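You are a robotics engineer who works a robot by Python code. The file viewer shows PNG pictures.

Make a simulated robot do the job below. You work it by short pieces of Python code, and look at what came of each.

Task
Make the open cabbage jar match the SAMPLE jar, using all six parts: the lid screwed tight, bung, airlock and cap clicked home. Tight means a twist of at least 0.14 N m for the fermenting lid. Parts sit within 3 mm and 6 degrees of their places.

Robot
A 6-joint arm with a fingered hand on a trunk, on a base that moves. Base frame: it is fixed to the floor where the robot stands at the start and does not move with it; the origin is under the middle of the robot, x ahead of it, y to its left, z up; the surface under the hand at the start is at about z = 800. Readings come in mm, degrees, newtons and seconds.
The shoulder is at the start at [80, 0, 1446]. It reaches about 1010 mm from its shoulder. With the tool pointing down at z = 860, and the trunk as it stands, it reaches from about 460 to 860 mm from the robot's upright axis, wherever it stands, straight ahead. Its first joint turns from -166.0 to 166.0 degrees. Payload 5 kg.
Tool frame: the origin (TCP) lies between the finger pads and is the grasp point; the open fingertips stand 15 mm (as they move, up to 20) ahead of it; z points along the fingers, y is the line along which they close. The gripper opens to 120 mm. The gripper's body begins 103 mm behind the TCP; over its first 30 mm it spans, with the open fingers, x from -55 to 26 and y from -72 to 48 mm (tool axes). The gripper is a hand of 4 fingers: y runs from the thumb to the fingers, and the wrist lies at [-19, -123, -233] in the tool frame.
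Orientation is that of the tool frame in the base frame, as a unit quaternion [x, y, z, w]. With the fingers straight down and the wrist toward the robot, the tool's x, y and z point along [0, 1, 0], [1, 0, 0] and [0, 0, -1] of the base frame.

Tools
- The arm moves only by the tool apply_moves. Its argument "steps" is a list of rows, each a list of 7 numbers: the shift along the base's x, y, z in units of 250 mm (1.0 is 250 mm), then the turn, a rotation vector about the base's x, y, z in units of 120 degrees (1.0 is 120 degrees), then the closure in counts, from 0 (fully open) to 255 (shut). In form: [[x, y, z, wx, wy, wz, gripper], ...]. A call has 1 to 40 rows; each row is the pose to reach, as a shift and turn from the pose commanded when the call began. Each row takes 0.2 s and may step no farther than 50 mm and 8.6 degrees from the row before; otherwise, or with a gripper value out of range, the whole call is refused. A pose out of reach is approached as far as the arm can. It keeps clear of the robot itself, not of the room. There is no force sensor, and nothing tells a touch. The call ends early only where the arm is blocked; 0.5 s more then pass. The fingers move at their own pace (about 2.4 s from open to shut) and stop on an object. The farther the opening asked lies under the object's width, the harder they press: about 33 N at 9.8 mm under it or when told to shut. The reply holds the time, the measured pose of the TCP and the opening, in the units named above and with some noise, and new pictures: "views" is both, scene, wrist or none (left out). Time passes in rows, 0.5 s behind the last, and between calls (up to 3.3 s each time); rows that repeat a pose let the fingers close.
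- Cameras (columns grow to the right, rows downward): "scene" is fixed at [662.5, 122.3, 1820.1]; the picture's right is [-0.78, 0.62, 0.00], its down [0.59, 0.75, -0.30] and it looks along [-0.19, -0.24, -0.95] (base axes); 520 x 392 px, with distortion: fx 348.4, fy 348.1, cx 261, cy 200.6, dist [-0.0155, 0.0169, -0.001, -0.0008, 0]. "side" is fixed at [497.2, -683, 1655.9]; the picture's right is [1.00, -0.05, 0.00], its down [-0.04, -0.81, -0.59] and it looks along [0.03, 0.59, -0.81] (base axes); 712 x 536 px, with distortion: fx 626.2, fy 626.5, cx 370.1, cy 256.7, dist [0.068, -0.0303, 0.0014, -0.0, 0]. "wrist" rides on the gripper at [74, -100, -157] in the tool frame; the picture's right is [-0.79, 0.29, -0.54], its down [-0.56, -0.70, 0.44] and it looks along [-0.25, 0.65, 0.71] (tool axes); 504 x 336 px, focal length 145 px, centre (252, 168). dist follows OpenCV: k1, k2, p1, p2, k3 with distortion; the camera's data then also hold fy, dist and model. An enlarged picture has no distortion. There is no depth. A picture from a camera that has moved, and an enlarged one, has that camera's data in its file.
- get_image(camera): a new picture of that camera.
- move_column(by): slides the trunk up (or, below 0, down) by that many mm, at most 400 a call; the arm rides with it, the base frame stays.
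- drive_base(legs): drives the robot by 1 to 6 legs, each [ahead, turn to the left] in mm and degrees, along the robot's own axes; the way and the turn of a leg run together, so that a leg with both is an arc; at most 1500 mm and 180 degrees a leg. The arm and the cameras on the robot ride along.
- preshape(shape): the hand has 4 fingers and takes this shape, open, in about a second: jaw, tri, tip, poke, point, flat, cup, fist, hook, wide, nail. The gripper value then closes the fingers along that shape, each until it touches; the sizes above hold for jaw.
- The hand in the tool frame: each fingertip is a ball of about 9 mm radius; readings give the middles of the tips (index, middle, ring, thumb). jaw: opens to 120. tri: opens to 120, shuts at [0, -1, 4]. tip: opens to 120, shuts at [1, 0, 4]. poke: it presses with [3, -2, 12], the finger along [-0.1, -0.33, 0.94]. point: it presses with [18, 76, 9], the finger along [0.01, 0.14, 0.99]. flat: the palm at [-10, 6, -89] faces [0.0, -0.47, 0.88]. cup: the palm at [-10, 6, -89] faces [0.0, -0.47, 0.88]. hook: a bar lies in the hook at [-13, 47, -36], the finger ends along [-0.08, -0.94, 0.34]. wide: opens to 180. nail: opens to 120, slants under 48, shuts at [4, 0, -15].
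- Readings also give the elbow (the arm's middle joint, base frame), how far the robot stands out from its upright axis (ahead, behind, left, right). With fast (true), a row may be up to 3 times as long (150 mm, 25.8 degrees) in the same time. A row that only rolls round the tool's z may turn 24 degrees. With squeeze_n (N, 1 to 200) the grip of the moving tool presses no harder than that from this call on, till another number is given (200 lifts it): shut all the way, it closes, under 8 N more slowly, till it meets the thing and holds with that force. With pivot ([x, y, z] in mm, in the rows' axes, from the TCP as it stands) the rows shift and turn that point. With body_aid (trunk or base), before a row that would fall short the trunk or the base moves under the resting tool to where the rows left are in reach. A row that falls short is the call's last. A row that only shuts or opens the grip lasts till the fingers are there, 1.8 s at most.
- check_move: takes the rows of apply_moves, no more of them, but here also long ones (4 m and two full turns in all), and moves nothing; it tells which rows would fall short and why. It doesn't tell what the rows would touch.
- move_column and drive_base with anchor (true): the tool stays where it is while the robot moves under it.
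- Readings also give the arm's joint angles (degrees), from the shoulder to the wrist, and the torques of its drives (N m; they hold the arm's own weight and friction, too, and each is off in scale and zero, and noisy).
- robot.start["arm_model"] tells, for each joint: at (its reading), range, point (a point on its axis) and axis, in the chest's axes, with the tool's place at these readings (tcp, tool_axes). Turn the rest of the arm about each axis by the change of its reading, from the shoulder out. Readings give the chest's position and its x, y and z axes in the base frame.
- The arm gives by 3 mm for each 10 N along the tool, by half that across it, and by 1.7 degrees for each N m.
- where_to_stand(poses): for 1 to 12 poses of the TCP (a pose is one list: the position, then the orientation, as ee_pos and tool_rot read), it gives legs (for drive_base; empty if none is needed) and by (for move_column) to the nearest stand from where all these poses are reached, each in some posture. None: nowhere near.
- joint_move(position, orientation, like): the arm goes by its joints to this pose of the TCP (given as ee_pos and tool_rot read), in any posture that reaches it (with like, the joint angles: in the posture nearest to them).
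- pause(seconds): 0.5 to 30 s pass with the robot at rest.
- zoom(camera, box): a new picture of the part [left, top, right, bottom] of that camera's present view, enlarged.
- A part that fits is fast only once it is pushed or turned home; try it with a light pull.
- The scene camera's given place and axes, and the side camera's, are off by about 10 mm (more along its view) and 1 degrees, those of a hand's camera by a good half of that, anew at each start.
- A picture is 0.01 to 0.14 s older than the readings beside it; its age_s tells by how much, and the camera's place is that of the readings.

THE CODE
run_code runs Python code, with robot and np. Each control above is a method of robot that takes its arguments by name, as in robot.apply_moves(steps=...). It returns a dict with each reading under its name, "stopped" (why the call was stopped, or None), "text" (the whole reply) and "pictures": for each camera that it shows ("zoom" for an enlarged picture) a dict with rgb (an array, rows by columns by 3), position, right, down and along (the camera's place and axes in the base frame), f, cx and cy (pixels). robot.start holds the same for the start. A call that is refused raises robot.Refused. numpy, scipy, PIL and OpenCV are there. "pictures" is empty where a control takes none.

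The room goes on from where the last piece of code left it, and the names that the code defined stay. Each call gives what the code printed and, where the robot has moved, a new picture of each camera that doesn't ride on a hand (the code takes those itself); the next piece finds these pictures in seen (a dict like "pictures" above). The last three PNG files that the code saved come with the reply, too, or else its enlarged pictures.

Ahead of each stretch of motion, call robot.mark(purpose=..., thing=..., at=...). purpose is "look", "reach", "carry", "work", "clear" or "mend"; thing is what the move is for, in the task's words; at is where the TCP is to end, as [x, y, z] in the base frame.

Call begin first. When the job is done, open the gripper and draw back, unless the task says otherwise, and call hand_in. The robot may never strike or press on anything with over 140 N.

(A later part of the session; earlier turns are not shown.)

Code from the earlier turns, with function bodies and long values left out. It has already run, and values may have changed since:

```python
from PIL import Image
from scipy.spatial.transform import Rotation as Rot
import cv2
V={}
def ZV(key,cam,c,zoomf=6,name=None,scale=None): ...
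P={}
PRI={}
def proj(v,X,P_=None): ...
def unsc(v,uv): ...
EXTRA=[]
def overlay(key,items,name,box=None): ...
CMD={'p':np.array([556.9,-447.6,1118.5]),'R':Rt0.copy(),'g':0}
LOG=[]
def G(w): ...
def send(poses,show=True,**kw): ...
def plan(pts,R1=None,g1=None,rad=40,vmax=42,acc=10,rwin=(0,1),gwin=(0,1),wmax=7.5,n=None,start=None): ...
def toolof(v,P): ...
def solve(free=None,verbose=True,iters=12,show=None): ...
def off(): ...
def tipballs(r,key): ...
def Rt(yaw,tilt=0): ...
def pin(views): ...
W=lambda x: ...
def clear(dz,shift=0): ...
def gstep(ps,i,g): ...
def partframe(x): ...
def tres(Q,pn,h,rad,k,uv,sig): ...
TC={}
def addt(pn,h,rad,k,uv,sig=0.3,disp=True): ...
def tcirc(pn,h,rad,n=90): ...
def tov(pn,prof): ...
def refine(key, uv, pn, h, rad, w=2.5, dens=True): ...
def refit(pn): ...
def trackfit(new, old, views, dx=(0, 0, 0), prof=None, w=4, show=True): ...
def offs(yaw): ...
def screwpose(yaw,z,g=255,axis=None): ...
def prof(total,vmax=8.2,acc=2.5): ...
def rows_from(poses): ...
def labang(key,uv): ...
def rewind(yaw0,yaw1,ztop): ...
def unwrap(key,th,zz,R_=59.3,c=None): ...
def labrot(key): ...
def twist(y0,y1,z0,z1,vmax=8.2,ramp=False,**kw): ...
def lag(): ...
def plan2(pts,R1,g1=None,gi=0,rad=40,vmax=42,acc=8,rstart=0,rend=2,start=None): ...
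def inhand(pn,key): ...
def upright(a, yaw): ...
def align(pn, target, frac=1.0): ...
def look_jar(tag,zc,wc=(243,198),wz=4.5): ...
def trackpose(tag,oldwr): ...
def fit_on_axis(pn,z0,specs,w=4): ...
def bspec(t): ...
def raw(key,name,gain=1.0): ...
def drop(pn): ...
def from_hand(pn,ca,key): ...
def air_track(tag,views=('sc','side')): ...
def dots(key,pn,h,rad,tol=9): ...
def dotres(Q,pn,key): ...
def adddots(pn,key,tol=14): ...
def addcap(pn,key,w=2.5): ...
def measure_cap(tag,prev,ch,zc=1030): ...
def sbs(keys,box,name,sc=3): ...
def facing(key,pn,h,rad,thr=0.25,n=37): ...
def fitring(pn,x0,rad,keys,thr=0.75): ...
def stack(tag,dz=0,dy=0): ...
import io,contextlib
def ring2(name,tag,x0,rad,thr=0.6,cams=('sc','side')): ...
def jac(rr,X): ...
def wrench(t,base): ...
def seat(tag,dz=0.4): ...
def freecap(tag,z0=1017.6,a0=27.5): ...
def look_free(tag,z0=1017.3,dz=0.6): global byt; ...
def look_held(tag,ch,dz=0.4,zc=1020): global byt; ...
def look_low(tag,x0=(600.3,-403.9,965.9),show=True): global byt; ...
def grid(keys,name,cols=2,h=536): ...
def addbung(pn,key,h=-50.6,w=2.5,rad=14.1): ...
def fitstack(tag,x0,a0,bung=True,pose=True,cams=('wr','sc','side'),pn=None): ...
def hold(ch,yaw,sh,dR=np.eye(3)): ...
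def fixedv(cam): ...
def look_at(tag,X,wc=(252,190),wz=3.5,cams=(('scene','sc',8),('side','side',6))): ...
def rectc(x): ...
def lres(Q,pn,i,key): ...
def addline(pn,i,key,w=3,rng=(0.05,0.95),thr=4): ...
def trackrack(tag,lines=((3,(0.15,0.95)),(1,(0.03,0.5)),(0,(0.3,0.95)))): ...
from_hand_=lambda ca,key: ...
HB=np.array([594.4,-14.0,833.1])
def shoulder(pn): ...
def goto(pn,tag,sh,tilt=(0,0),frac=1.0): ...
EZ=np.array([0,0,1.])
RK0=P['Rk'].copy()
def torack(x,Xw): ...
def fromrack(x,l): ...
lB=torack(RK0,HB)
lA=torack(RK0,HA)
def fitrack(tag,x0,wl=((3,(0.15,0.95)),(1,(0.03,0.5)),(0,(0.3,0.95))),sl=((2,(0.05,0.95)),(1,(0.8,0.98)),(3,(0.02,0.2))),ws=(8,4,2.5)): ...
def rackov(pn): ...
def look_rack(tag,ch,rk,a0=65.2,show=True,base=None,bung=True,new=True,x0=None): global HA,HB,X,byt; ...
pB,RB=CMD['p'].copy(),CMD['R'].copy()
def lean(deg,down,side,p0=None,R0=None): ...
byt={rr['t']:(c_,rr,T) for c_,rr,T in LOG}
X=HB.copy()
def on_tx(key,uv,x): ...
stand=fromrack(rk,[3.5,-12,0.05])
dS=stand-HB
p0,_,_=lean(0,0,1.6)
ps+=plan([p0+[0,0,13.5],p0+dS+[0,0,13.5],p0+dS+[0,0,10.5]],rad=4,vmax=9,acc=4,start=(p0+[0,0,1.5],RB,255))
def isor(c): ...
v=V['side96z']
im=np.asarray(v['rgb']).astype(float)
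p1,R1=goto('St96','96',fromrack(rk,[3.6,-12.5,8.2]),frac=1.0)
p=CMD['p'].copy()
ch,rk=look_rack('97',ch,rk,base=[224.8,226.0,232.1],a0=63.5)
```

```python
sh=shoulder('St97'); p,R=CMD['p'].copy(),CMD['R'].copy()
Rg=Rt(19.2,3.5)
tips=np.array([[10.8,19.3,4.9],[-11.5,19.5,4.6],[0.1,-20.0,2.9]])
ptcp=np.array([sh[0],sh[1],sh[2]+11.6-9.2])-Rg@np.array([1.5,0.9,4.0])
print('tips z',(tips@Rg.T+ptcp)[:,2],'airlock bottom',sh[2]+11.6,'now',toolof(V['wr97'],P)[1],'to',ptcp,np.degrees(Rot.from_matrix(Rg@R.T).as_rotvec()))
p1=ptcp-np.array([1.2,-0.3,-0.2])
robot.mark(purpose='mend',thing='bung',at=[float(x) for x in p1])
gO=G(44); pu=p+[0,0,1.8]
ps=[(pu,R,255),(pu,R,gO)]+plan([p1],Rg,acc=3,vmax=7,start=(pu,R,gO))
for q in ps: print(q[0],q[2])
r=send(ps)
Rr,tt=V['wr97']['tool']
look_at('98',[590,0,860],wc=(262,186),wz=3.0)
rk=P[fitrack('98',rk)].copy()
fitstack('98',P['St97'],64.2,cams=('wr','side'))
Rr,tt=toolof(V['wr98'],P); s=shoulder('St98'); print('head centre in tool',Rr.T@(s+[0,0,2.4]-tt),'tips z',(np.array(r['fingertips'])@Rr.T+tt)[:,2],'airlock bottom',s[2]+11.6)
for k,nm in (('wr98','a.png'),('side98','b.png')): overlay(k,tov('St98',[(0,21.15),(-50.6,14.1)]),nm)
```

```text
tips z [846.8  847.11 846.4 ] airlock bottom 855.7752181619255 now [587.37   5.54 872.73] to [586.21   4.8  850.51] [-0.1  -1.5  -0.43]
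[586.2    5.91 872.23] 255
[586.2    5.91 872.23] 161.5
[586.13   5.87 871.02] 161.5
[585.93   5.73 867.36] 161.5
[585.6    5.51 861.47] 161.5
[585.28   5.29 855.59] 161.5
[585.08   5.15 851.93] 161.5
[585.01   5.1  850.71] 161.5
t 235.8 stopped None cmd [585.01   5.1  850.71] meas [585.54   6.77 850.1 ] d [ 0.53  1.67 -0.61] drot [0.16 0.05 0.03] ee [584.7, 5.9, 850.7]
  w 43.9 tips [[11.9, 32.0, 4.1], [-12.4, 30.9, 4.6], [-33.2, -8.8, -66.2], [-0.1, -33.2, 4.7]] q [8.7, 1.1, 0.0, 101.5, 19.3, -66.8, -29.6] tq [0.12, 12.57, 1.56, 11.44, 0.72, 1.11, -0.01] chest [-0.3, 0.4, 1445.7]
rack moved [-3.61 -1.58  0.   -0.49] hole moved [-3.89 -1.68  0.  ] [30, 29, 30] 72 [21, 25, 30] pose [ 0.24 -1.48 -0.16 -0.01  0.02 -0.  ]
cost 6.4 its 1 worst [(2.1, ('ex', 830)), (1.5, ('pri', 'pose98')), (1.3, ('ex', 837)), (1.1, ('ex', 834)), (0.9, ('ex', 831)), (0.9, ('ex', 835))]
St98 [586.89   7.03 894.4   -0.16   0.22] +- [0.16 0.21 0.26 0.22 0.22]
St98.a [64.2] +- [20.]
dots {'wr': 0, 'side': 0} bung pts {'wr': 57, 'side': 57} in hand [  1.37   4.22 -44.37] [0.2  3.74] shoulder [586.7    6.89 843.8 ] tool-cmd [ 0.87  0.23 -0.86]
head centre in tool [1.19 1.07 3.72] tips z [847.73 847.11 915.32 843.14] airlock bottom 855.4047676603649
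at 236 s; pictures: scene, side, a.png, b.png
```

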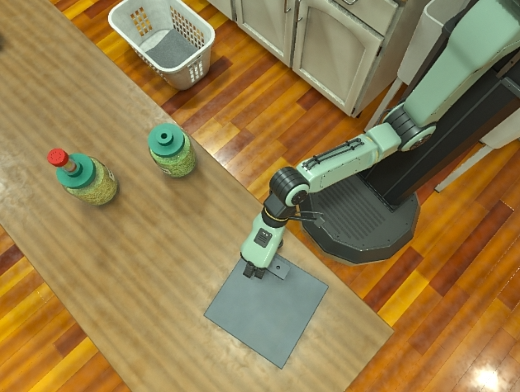

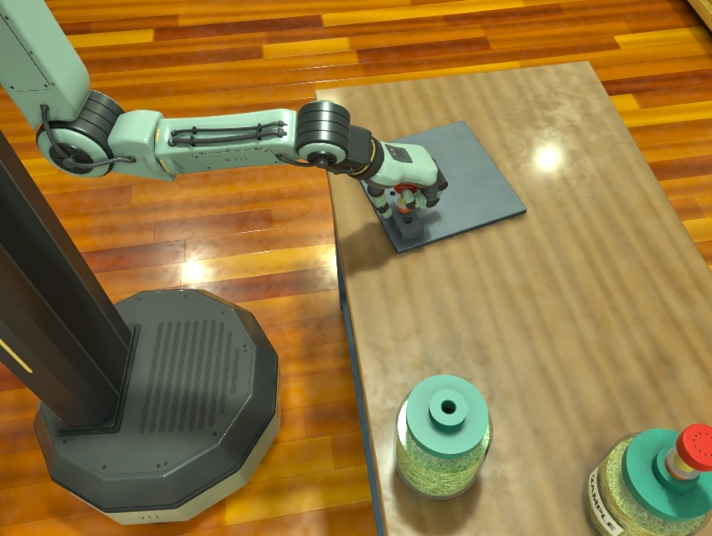

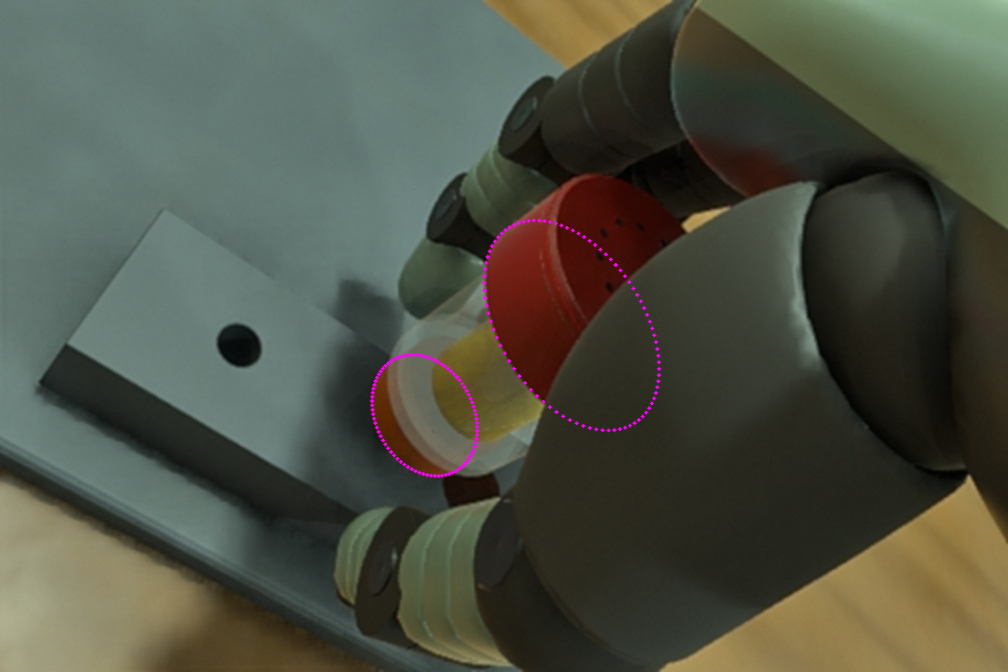

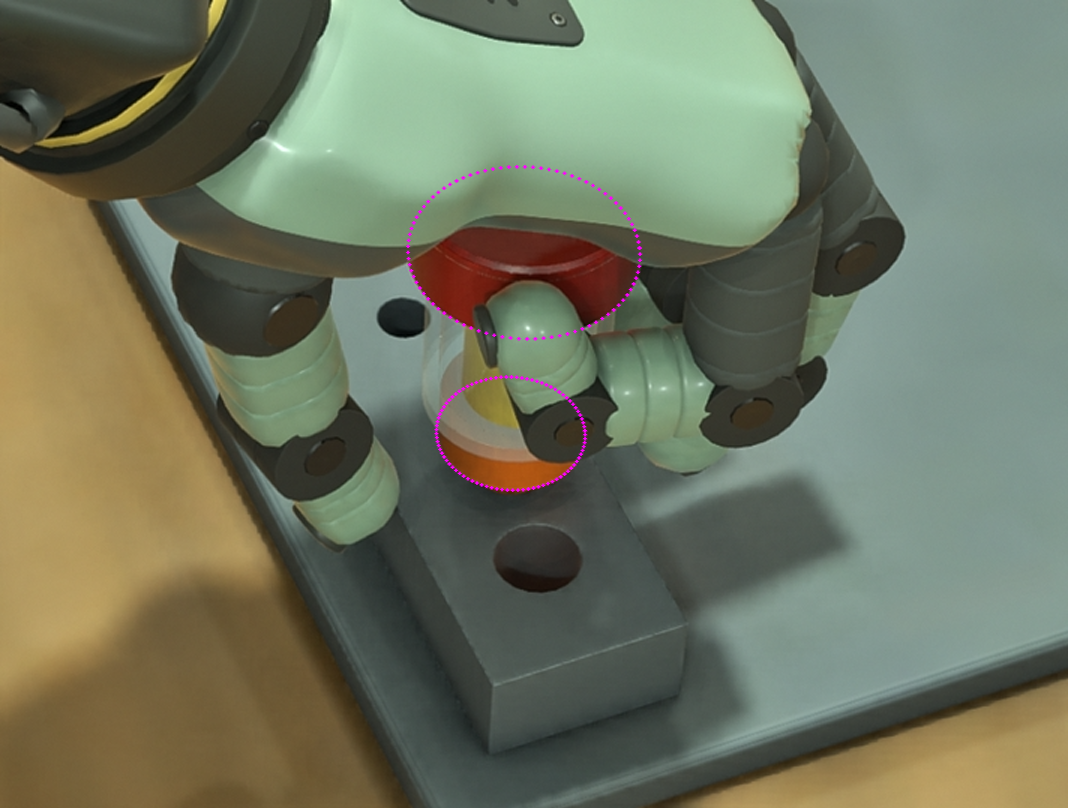

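```python
p=CMD['p']+[0,0,0.6]; R=Rt(19.2,2.4)
r=send([(p,R,G(36)),(p,R,255),(p,R,255),(p,R,255),(p+[0,0,2],R,255),(p+[0,0,5],R,255),(p+[0,0,6.5],R,255)],squeeze_n=33)
look_at('99',[590,0,860],wc=(262,186),wz=3.0)
rk=P[fitrack('99',rk)].copy()
fitstack('99',P['St98']+[0.5,0,6.5,0,0.5],64.2,cams=('wr','side'))
Rr,tt=toolof(V['wr99'],P); s=shoulder('St99'); print('head centre in tool',Rr.T@(s+[0,0,2.4]-tt),'tips z',(np.array(r['fingertips'])@Rr.T+tt)[:,2],'airlock bottom',s[2]+11.6)
for k,nm in (('wr99','a.png'),('side99','b.png')): overlay(k,tov('St99',[(0,21.15),(-50.6,14.1)]),nm)
```

```text
t 238.1 stopped None cmd [585.01   5.1  857.81] meas [585.22   4.79 857.97] d [ 0.21 -0.31  0.16] drot [ 0.01  0.11 -0.12] ee [585.8, 5.8, 857.3]
  w 15.9 tips [[11.5, 18.0, 5.5], [-12.4, 16.8, 3.7], [-33.2, -6.8, -75.8], [-1.1, -19.0, 3.2]] q [8.4, 1.8, 0.0, 102.4, 18.2, -69.1, -28.6] tq [0.54, 12.55, 2.05, 12.02, 0.73, 1.02, 0.01] chest [-0.3, 0.5, 1445.7]
rack moved [-3.42 -1.54  0.   -0.71] hole moved [-3.83 -1.69  0.  ] [22, 30, 30] 72 [22, 27, 30] pose [ 0.99  0.1  -0.43 -0.02  0.02  0.02]
cost 5.7 its 1 worst [(2.0, ('ex', 842)), (1.5, ('ex', 843)), (1.3, ('ex', 844)), (1.2, ('pri', 'pose99')), (0.7, ('ex', 845)), (0.7, ('ex', 849))]
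St99 [587.69   6.2  901.24  -0.53   1.07] +- [0.23 0.23 0.28 0.27 0.27]
St99.a [64.2] +- [20.]
dots {'wr': 0, 'side': 0} bung pts {'wr': 33, 'side': 37} in hand [  0.8    3.55 -43.69] [0.19 3.47] shoulder [586.74   5.73 850.65] tool-cmd [ 1.23 -0.21 -0.37]
head centre in tool [0.63 0.58 4.42] tips z [852.68 854.41 932.89 853.49] airlock bottom 862.2513459604226
at 238 s; pictures: scene, side, a.png, b.png
```

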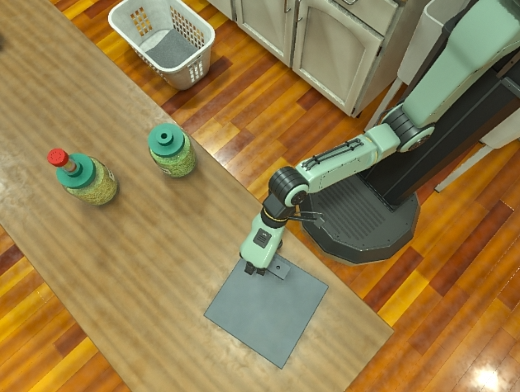

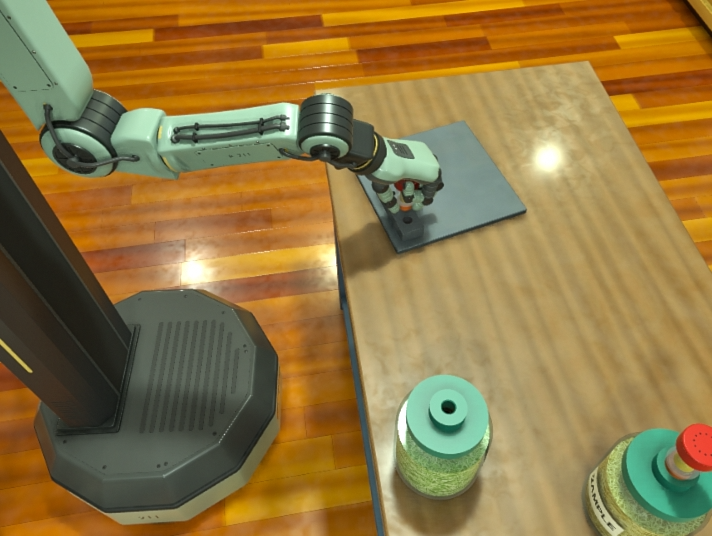

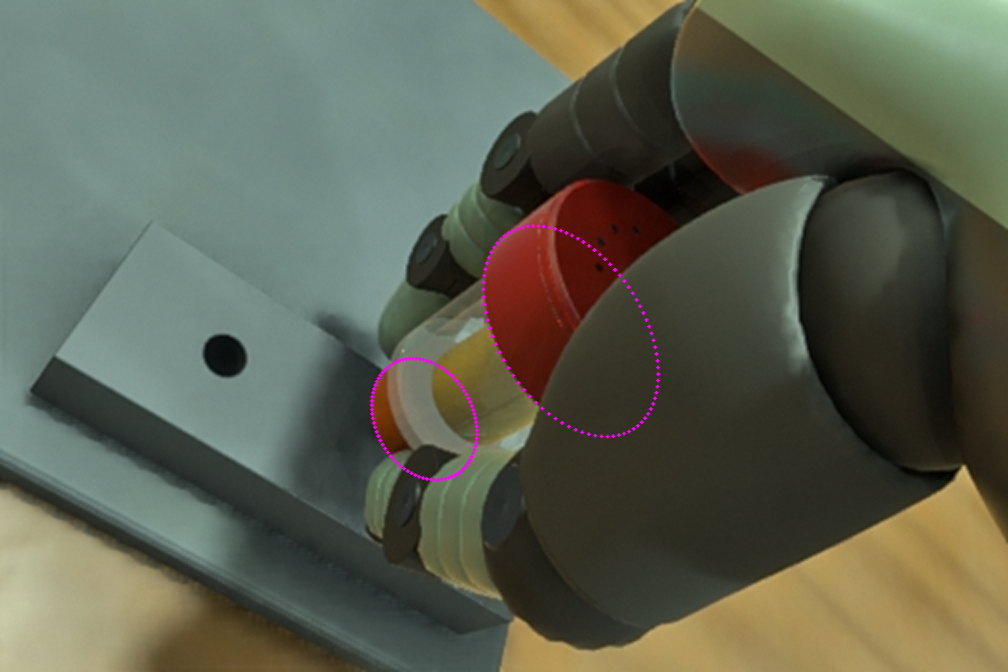

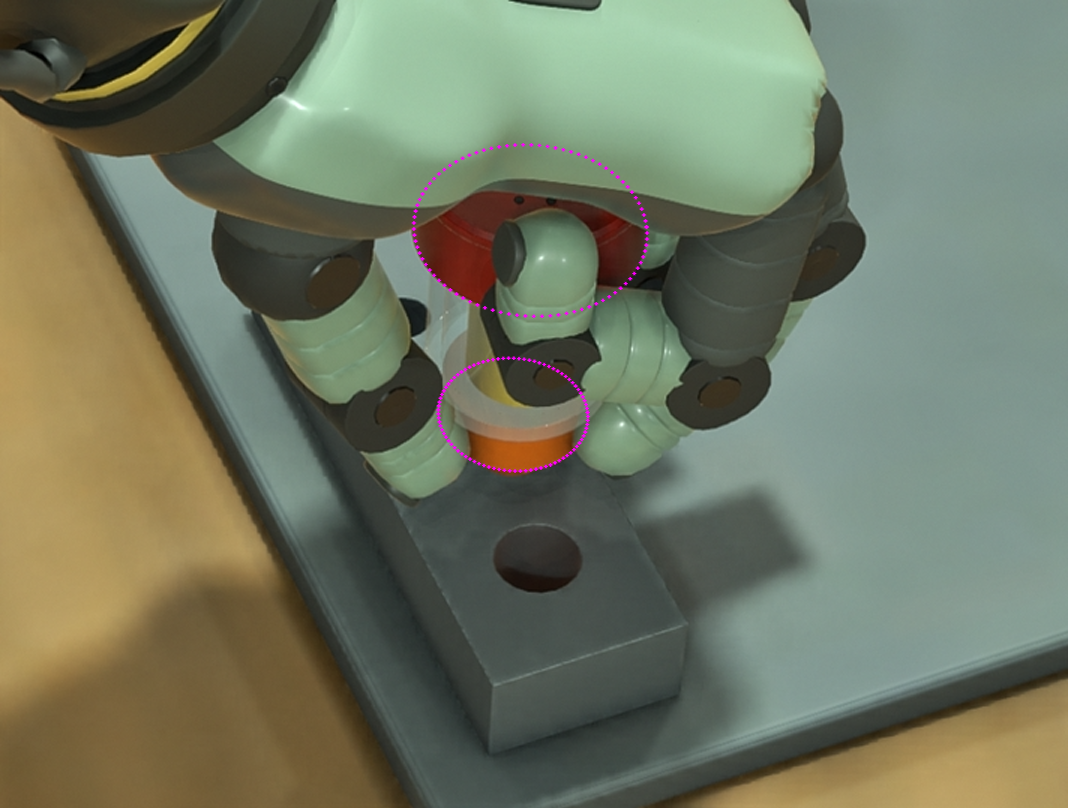

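```python
ch=inhand('St99','wr99'); print(ch)
def corner(rk):
    a=np.radians(rk[3]+135); return fromrack(rk,[19.71,-59.6,0.05]),np.array([np.cos(a),np.sin(a),0])
def rimpose(ch,rk,e,up,th,yaw=38):
    C,d=corner(rk); dR=Rot.from_rotvec(np.radians(th)*np.cross(EZ,d)).as_matrix(); R=dR@upright(ch[1],yaw)
    ctr=C+e*d+up*EZ-17.23*(dR@d); return ctr-R@(ch[0]-39.0*ch[1]),R
bias=np.array([1.1,-0.1,-0.3])
p1,R1=rimpose(ch,rk,0.0,3.0,15); p1=p1-bias; C,d=corner(rk); print(p1,C,d)
p=CMD['p'].copy()
top=np.r_[p1[:2]-5*d[:2],p[2]+3]
ps=plan2([p+0.3*(top-p)+[0,0,2],top,p1],R1,rad=14,vmax=14,acc=4,rstart=0,rend=2)
# clearance of stem end and nails along the way
def lowpts(R,t):
    th=np.radians(np.arange(0,360,30)); c=ch[0]-(50.6+11.15)*ch[1]; pts=[c+7.64*np.array([np.cos(a),np.sin(a),0]) for a in th]+[ch[0]-50.6*ch[1]+14.1*np.array([np.cos(a),np.sin(a),0]) for a in th]
    pts+=[[x,-22,16] for x in (-4.5,4.5)]+[[x,17,17] for x in (-16,-7,7,16)]
    return np.array([torack(rk,R@np.array(q)+t) for q in pts])
for q in ps:
    L=lowpts(q[1],q[0]+bias); dist=np.sqrt(np.maximum(np.abs(L[:,0])-19.7,0)**2+np.maximum(np.abs(L[:,1])-59.6,0)**2+np.maximum(L[:,2],0)**2)
    print(q[0],'rack gap',dist.min().round(1),'tray gap',(L[:,2].min()+21.6).round(1))
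print(robot.check_move(steps=rows_from(ps))['text'])
```

```text
(array([  0.8 ,   3.55, -43.69]), array([ 0.  ,  0.06, -1.  ]))
[631.88 -41.47 836.21] [617.22 -32.64 833.06] [-0.9   0.44  0.  ]
[586.42   3.77 858.08] rack gap 6.5 tray gap 28.1
[590.64  -0.25 858.87] rack gap 7.1 tray gap 28.7
[597.71  -6.95 859.95] rack gap 7.9 tray gap 29.5
[607.33 -16.09 860.68] rack gap 8.4 tray gap 30.0
[617.38 -25.64 860.76] rack gap 8.0 tray gap 29.6
[627.43 -35.18 860.73] rack gap 11.7 tray gap 29.2
[634.29 -42.3  853.57] rack gap 13.0 tray gap 21.8
[633.28 -42.16 843.89] rack gap 7.8 tray gap 12.0
[632.23 -41.64 838.13] rack gap 6.6 tray gap 6.3
[631.88 -41.47 836.21] rack gap 6.2 tray gap 4.4
every row is in reach
fingertips at the last pose, as now bent (base frame): [[640.0, -21.0, 832.0], [653.0, -40.0, 838.0], [625.0, -66.0, 916.0], [619.0, -54.0, 831.0]]
at 238 s; pictures: scene, side
```

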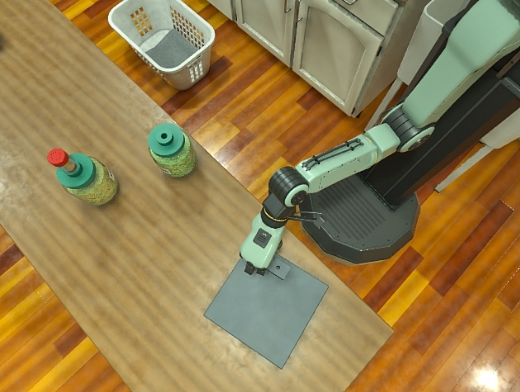

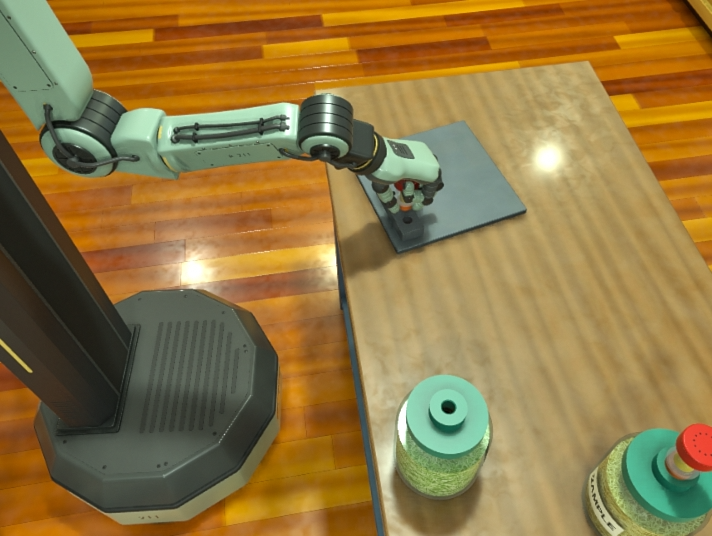

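```python
robot.mark(purpose='mend',thing='airlock',at=[float(x) for x in p1+2.6*d-[0,0,3]])
r=send(ps)
look_at('100',[620,-30,845],wc=(250,186),wz=3.0)
x0=from_hand_(ch,'wr100'); P['tmp']=x0
for k,nm in (('wr100','a.png'),('side100','b.png')): overlay(k,tov('tmp',[(0,21.15),(-50.6,14.1)])+rackov('Rk99'),nm)
raw('sc100','c.png')
```

```text
t 240.5 stopped None cmd [631.88 -41.47 836.21] meas [632.33 -39.87 836.08] d [ 0.45  1.6  -0.13] drot [-0.13 -0.02  0.01] ee [631.1, -40.5, 835.3]
  w 15.2 tips [[11.5, 18.0, 5.5], [-12.5, 16.8, 3.8], [-33.2, -5.1, -77.9], [-0.8, -17.9, 3.4]] q [15.9, 5.7, 0.0, 90.3, 34.5, -60.5, -66.5] tq [0.48, 15.47, 0.95, 11.66, 1.12, 0.85, 0.09] chest [-0.4, 0.6, 1445.7]
at 240 s; pictures: scene, side, a.png, b.png, c.png
```

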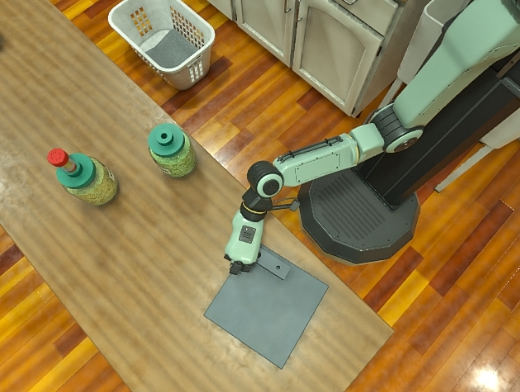

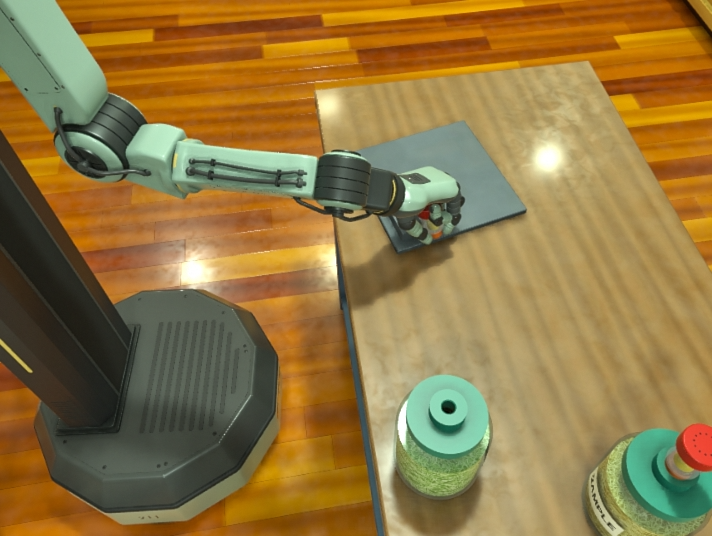

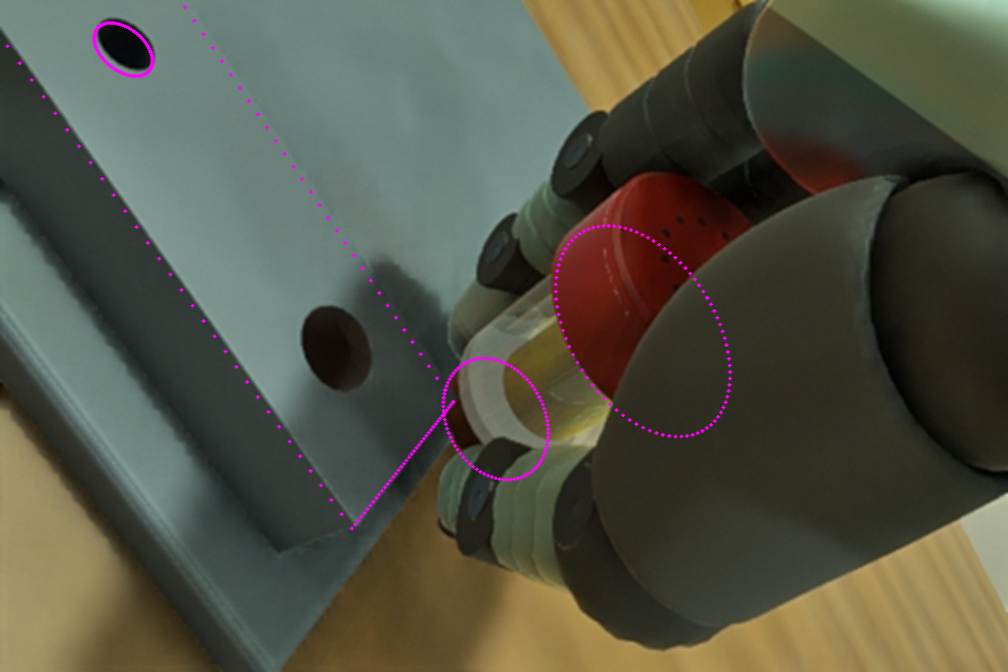

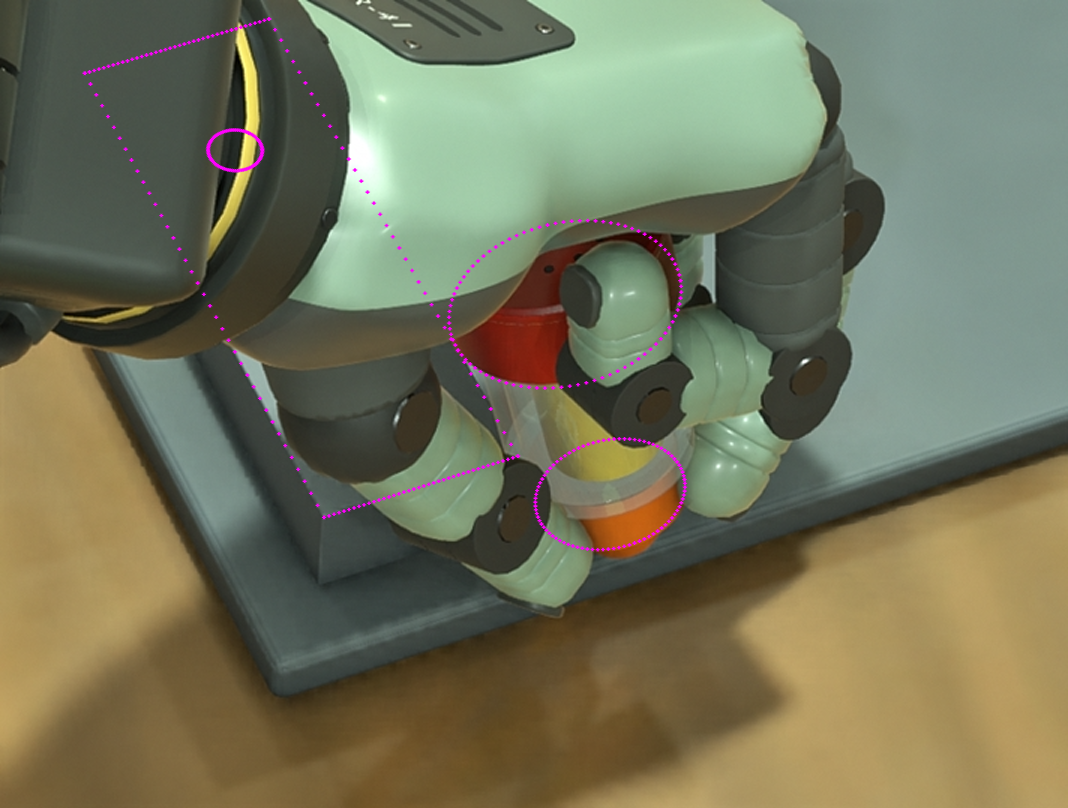

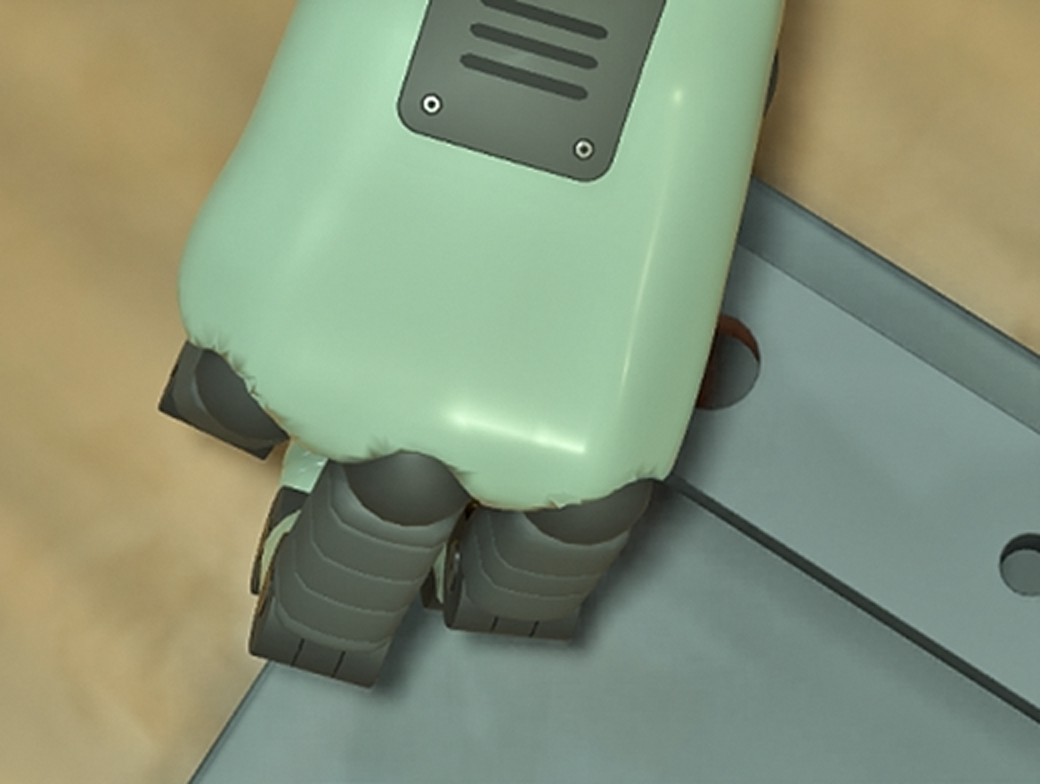

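```python
def fitrack2(tag,x0,free=True):
    pn='Rk'+tag; P[pn]=np.array(x0,float); s=1.0 if free else 0.03; PRI[pn]=(np.r_[x0[:2],RK0[2],x0[3],RK0[4:]],np.array([s,s,0.02,0.5*s,0.02,0.02]))
    hs=[('RkA'+tag,lA,5.28),('RkB'+tag,lB,8.36)]
    for hn,l,rad in hs:
        P[hn]=np.array([*fromrack(P[pn],l),0,0.]); PRI[hn]=(P[hn].copy(),np.array([9,9,9,0.02,0.02])); EXTRA.append(lambda Q,pn=pn,hn=hn,l=l:(Q[hn][:3]-fromrack(Q[pn],l))/0.05)
    for w in (7,4,2.5):
        n1=[addline(pn,i,'side'+tag,w,rng) for i,rng in ((2,(0.75,0.98)),(3,(0.01,0.12)))]+[addline(pn,i,'sc'+tag,w,rng) for i,rng in ((3,(0.3,0.8)),(1,(0.2,0.6)))]
        for hn,l,rad in hs:
            C=facing('wr'+tag,hn,0,rad,-1.1,25); C=C[(C.min(1)>10)]
            uv=refine('wr'+tag,C,hn,0,rad,w=w) if len(C) else []
            if len(uv)>=3: addt(hn,0,rad,'wr'+tag,uv,0.3,disp=False)
        n2=[addline(pn,i,'wr'+tag,w,rng) for i,rng in ((3,(0.03,0.95)),(2,(0.2,0.95)))] if w<7 else 0
        with contextlib.redirect_stdout(io.StringIO()): solve(free={pn,'pose'+tag}|{h[0] for h in hs},verbose=False)
    print('rack moved',(P[pn]-RK0)[:4],'corner',corner(P[pn])[0],n1,n2,'pose',P['pose'+tag]); return pn
def addair(pn,key,thr,w=2,h=-39.0):
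    uv=refine(key,facing(key,pn,h,17.23,thr,49),pn,h,17.23,w=w)
    if len(uv)>=3: addt(pn,h,17.23,key,uv,0.4,disp=False)
    return len(uv)
def look_corner(tag,ch,rk,new=True,base=None,x0=None,bung=True):
    global byt,X
    if new: look_at(tag,[620,-30,845],wc=(250,186),wz=3.0)
    rk=P[fitrack2(tag,rk)].copy()
    with contextlib.redirect_stdout(io.StringIO()): pn=fitstack(tag,from_hand_(ch,'wr'+tag) if x0 is None else x0,64.2,cams=('wr','side'),bung=bung)
    n=[addair(pn,'wr'+tag,0.7),addair(pn,'side'+tag,0.85)]; solve(free={pn,'pose'+tag},show=[pn])
    Rp,cc=partframe(P[pn]); a=Rp[:,2]; C,d=corner(rk); t=np.cross(EZ,d); dn=-EZ+a*a[2]; dn/=np.linalg.norm(dn); rim=cc-39*a+17.23*dn
    c=inhand(pn,'wr'+tag); Rr,tt=toolof(V['wr'+tag],P); stem=cc-61.75*a+5.85*dn
    print(n,'rim over corner (in, across, up)',np.array([(rim-C)@d,(rim-C)@t,rim[2]-C[2]]),'lean (d,t)',np.degrees(np.arcsin([a@d,a@t])),'stem over tray',stem[2]-811.45,'stem on rack frame',torack(rk,stem)[:2])
    print('in hand',c[0],np.degrees(np.arcsin(c[1][:2])),'head',c[0]-48.2*c[1],'tool-cmd',tt-CMD['p'])
    byt={rr['t']:(c_,rr,T) for c_,rr,T in LOG}
    if base: X=C.copy(); w=wrench(LOG[-1][1]['t'],base)[0]; print('load (d,t,up)',np.array([w[:3]@d,w[:3]@t,w[2]]))
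    for k,nm in (('wr'+tag,'a.png'),('side'+tag,'b.png')): overlay(k,tov(pn,[(0,21.15),(-50.6,14.1),(-39,17.23)])+rackov('Rk'+tag),nm)
    return c,rk,rim
ch,rk,rim=look_corner('100',ch,rk,new=False)
```

```text
rack moved [-3.3  -1.31 -0.   -0.94] corner [617.14 -32.56 833.06] [24, 30, 20, 30] [24, 30] pose [ 0.33 -0.02 -1.52  0.05 -0.01 -0.09]
cost 19.3 its 3 worst [(2.8, ('ex', 861)), (2.7, ('ex', 862)), (2.0, ('pri', 'pose100')), (1.8, ('ex', 857)), (1.8, ('ex', 860)), (1.6, ('ex', 863))]
St100 [621.72 -33.14 877.37 -10.83 -13.31] +- [0.25 0.16 0.18 0.3  0.26]
[13, 5] rim over corner (in, across, up) [ 0.48 -2.61  1.96] lean (d,t) [16.71 -3.75] stem over tray 5.190132131170685 stem on rack frame [ 30.58 -72.3 ]
in hand [  1.84   3.27 -44.64] [3.4  6.09] head [-1.02 -1.85  3.2 ] tool-cmd [ 0.79  1.54 -1.75]
at 240 s; pictures: a.png, b.png
```

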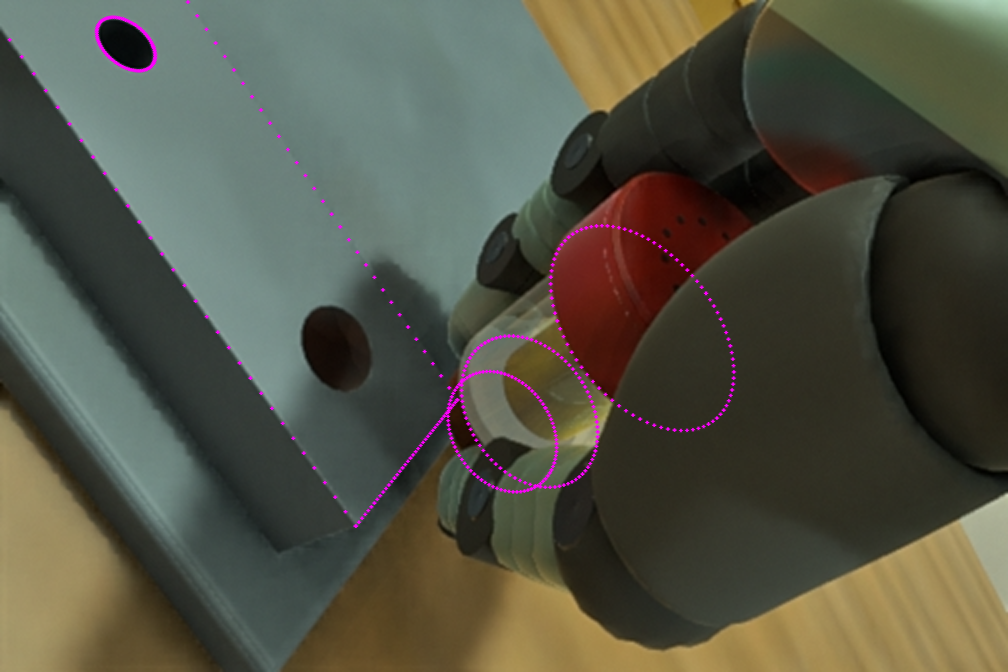

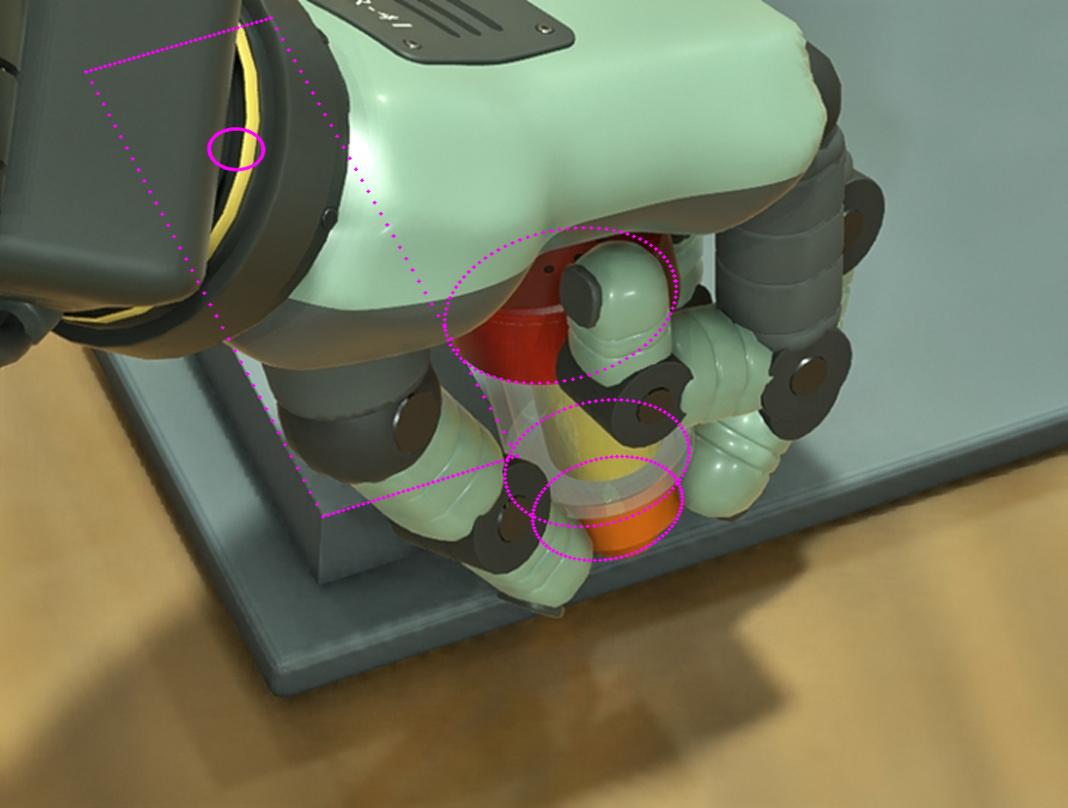

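```python
drop('St100')
with contextlib.redirect_stdout(io.StringIO()): solve(free={'pose100','Rk100','RkA100','RkB100'},verbose=False)
ch=inhand('St99','wr99')
def from_hand_(ca,key):
    R,t=toolof(V[key],P); c=R@ca[0]+t; a=R@ca[1]; v=np.cross([0,0,1.],a); v=v/np.linalg.norm(v)*np.degrees(np.arccos(a[2])); return np.array([*c,v[0],v[1]])
P['St100']=from_hand_(ch,'wr100')
ZV('side100z','side',proj(fixedv('side'),shoulder('St100')+[0,0,15])[0],12)
ZV('wr100z','wrist',(256,196),7); V['wr100z']['tool']=V['wr100']['tool']; V['wr100z']['R']=V['wr100z']['R']; print(V['wr100z']['o']-V['wr100']['o'])
def bright(key,name,items=(),gam=0.6):
    v=V[key]; old=v['rgb']; v['rgb']=np.clip((np.asarray(old)/255.)**gam*255,0,255); overlay(key,list(items),name); v['rgb']=old
bright('side100z','b.png',tov('St100',[(0,21.15),(-50.6,14.1),(-39,17.23),(-59.6,7.64)]))
bright('wr100','a.png',tov('St100',[(0,21.15),(-50.6,14.1),(-39,17.23)])+rackov('Rk100'))
bright('wr100z','c.png')
print(P['pose100'],P['St100'])
```

```text
[0. 0. 0.]
[ 0.33 -0.02 -1.52  0.05 -0.01 -0.09] [622.77 -33.78 876.83  -6.69 -13.49]
at 240 s; pictures: b.png, a.png, c.png
```

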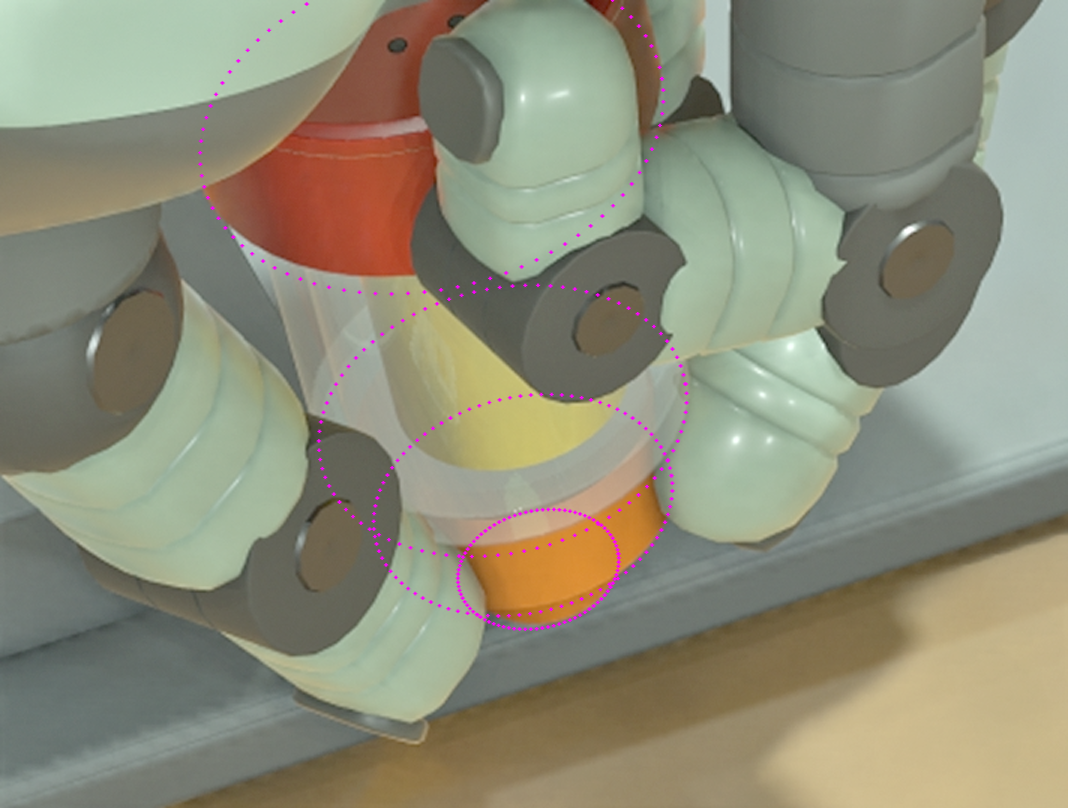

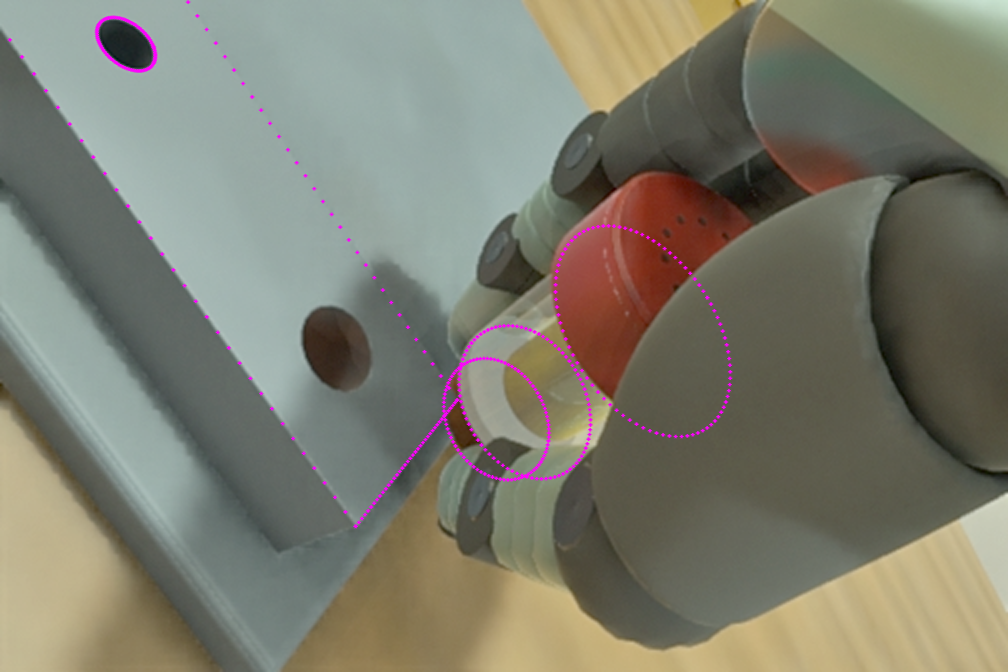

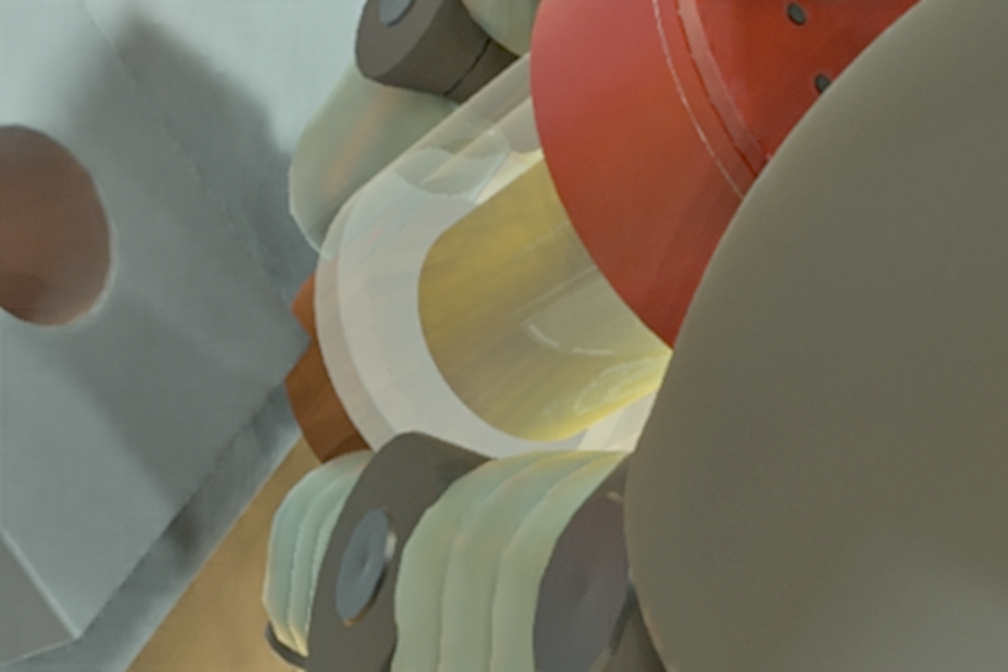

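```python
V['wr100z']['pose']='pose100'
def pick(pn,h,rad,key,pts,w=3,sig=0.3):
    uv=unsc(V[key],pts); r_=refine(key,uv,pn,h,rad,w=w); return r_
def addpicked(pn,spec):
    for (h,rad,key),pts in spec.items(): addt(pn,h,rad,key,pts,0.3,disp=True)
SPEC={(0,21.15,'side100z'):[(232,228),(255,249),(290,267),(340,275),(400,273)],
(-39.0,17.23,'side100z'):[(480,546),(520,541),(570,524),(615,497),(645,472)],
(-50.6,14.1,'side100z'):[(505,609),(540,607),(580,595),(620,573),(650,545)],
(0,21.15,'wr100z'):[(535,20),(531,70),(542,150),(575,230),(620,295),(660,338)],
(-39.0,17.23,'wr100z'):[(318,270),(314,300),(320,350),(340,400),(362,436)],
(-50.6,14.1,'wr100z'):[(305,280),(292,405),(303,430),(318,453)]}
PRI['St100']=(P['St100'].copy(),np.array([3,3,3,5,5.]))
addpicked('St100',SPEC); solve(free={'St100','pose100'},show=['St100'])
for rep in range(2):
    for (h,rad,key) in SPEC:
        uv=refine(key,TC[('St100',h,rad,key)][0],'St100',h,rad,w=4)
        if len(uv)>=4 and not (h==-50.6 and key.startswith('wr')): TC[('St100',h,rad,key)]=(uv[::(1 if rep==0 else 3)],0.3)
    solve(free={'St100','pose100'},show=['St100','pose100'])
def rimreport(pn,tag,rk,base=None):
    global byt,X
    Rp,cc=partframe(P[pn]); a=Rp[:,2]; C,d=corner(rk); t=np.cross(EZ,d); dn=-EZ+a*a[2]; dn/=np.linalg.norm(dn); rim=cc-39*a+17.23*dn
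    c=inhand(pn,'wr'+tag); Rr,tt=toolof(V['wr'+tag],P); stem=cc-61.75*a+5.85*dn
    print('rim over corner (in, across, up)',np.array([(rim-C)@d,(rim-C)@t,rim[2]-C[2]]),'axis across',(cc-39*a-C)@t,'lean (d,t)',np.degrees(np.arcsin([a@d,a@t])),'stem over tray',stem[2]-811.45,'at',torack(rk,stem)[:2])
    print('in hand',c[0],np.degrees(np.arcsin(c[1][:2])),'head',c[0]-48.2*c[1],'tool-cmd',tt-CMD['p'])
    byt={rr['t']:(c_,rr,T) for c_,rr,T in LOG}
    if base: X=C.copy(); w=wrench(LOG[-1][1]['t'],base)[0]; print('load (d,t,up)',np.array([w[:3]@d,w[:3]@t,w[2]]))
    return c,rim
ch,rim=rimreport('St100','100',rk)
RIMS=[(0,21.15),(-50.6,14.1),(-39,17.23)]
bright('side100z','b.png',tov('St100',RIMS)); bright('wr100z','a.png',tov('St100',RIMS)+rackov('Rk100'))
```

```text
cost 11.4 its 4 worst [(1.9, ('pri', 'pose100')), (1.9, ('ex', 857)), (1.7, ('ex', 868)), (1.6, ('ex', 867)), (1.6, ('ex', 856)), (1.6, ('ex', 866))]
St100 [622.15 -32.62 877.3   -8.15 -14.36] +- [0.22 0.17 0.18 0.29 0.25]
cost 8.5 its 2 worst [(1.9, ('ex', 857)), (1.8, ('pri', 'pose100')), (1.6, ('ex', 856)), (1.3, ('ex', 859)), (1.2, ('ex', 869)), (1.1, ('ex', 868))]
pose100 [ 0.35 -0.02 -1.52  0.04 -0.01 -0.09] +- [0.27 0.11 0.28 0.1  0.11 0.1 ]
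St100 [622.4  -32.42 877.13  -8.13 -14.38] +- [0.2  0.16 0.18 0.27 0.25]
cost 8.6 its 2 worst [(1.9, ('ex', 857)), (1.8, ('pri', 'pose100')), (1.6, ('ex', 856)), (1.3, ('ex', 859)), (1.2, ('ex', 868)), (1.2, ('ex', 869))]
pose100 [ 0.34 -0.02 -1.51  0.03 -0.01 -0.09] +- [0.27 0.11 0.28 0.1  0.11 0.1 ]
St100 [622.39 -32.42 877.14  -8.12 -14.4 ] +- [0.2  0.16 0.17 0.28 0.24]
rim over corner (in, across, up) [ 0.77 -2.75  1.79] axis across -1.8523849908285024 lean (d,t) [16.5  -0.88] stem over tray 4.825879118523972 at [ 32.72 -70.05]
in hand [  1.99   4.15 -44.19] [1.86 3.62] head [0.43 1.11 3.89] tool-cmd [ 0.79  1.58 -1.65]
at 240 s; pictures: b.png, a.png
```

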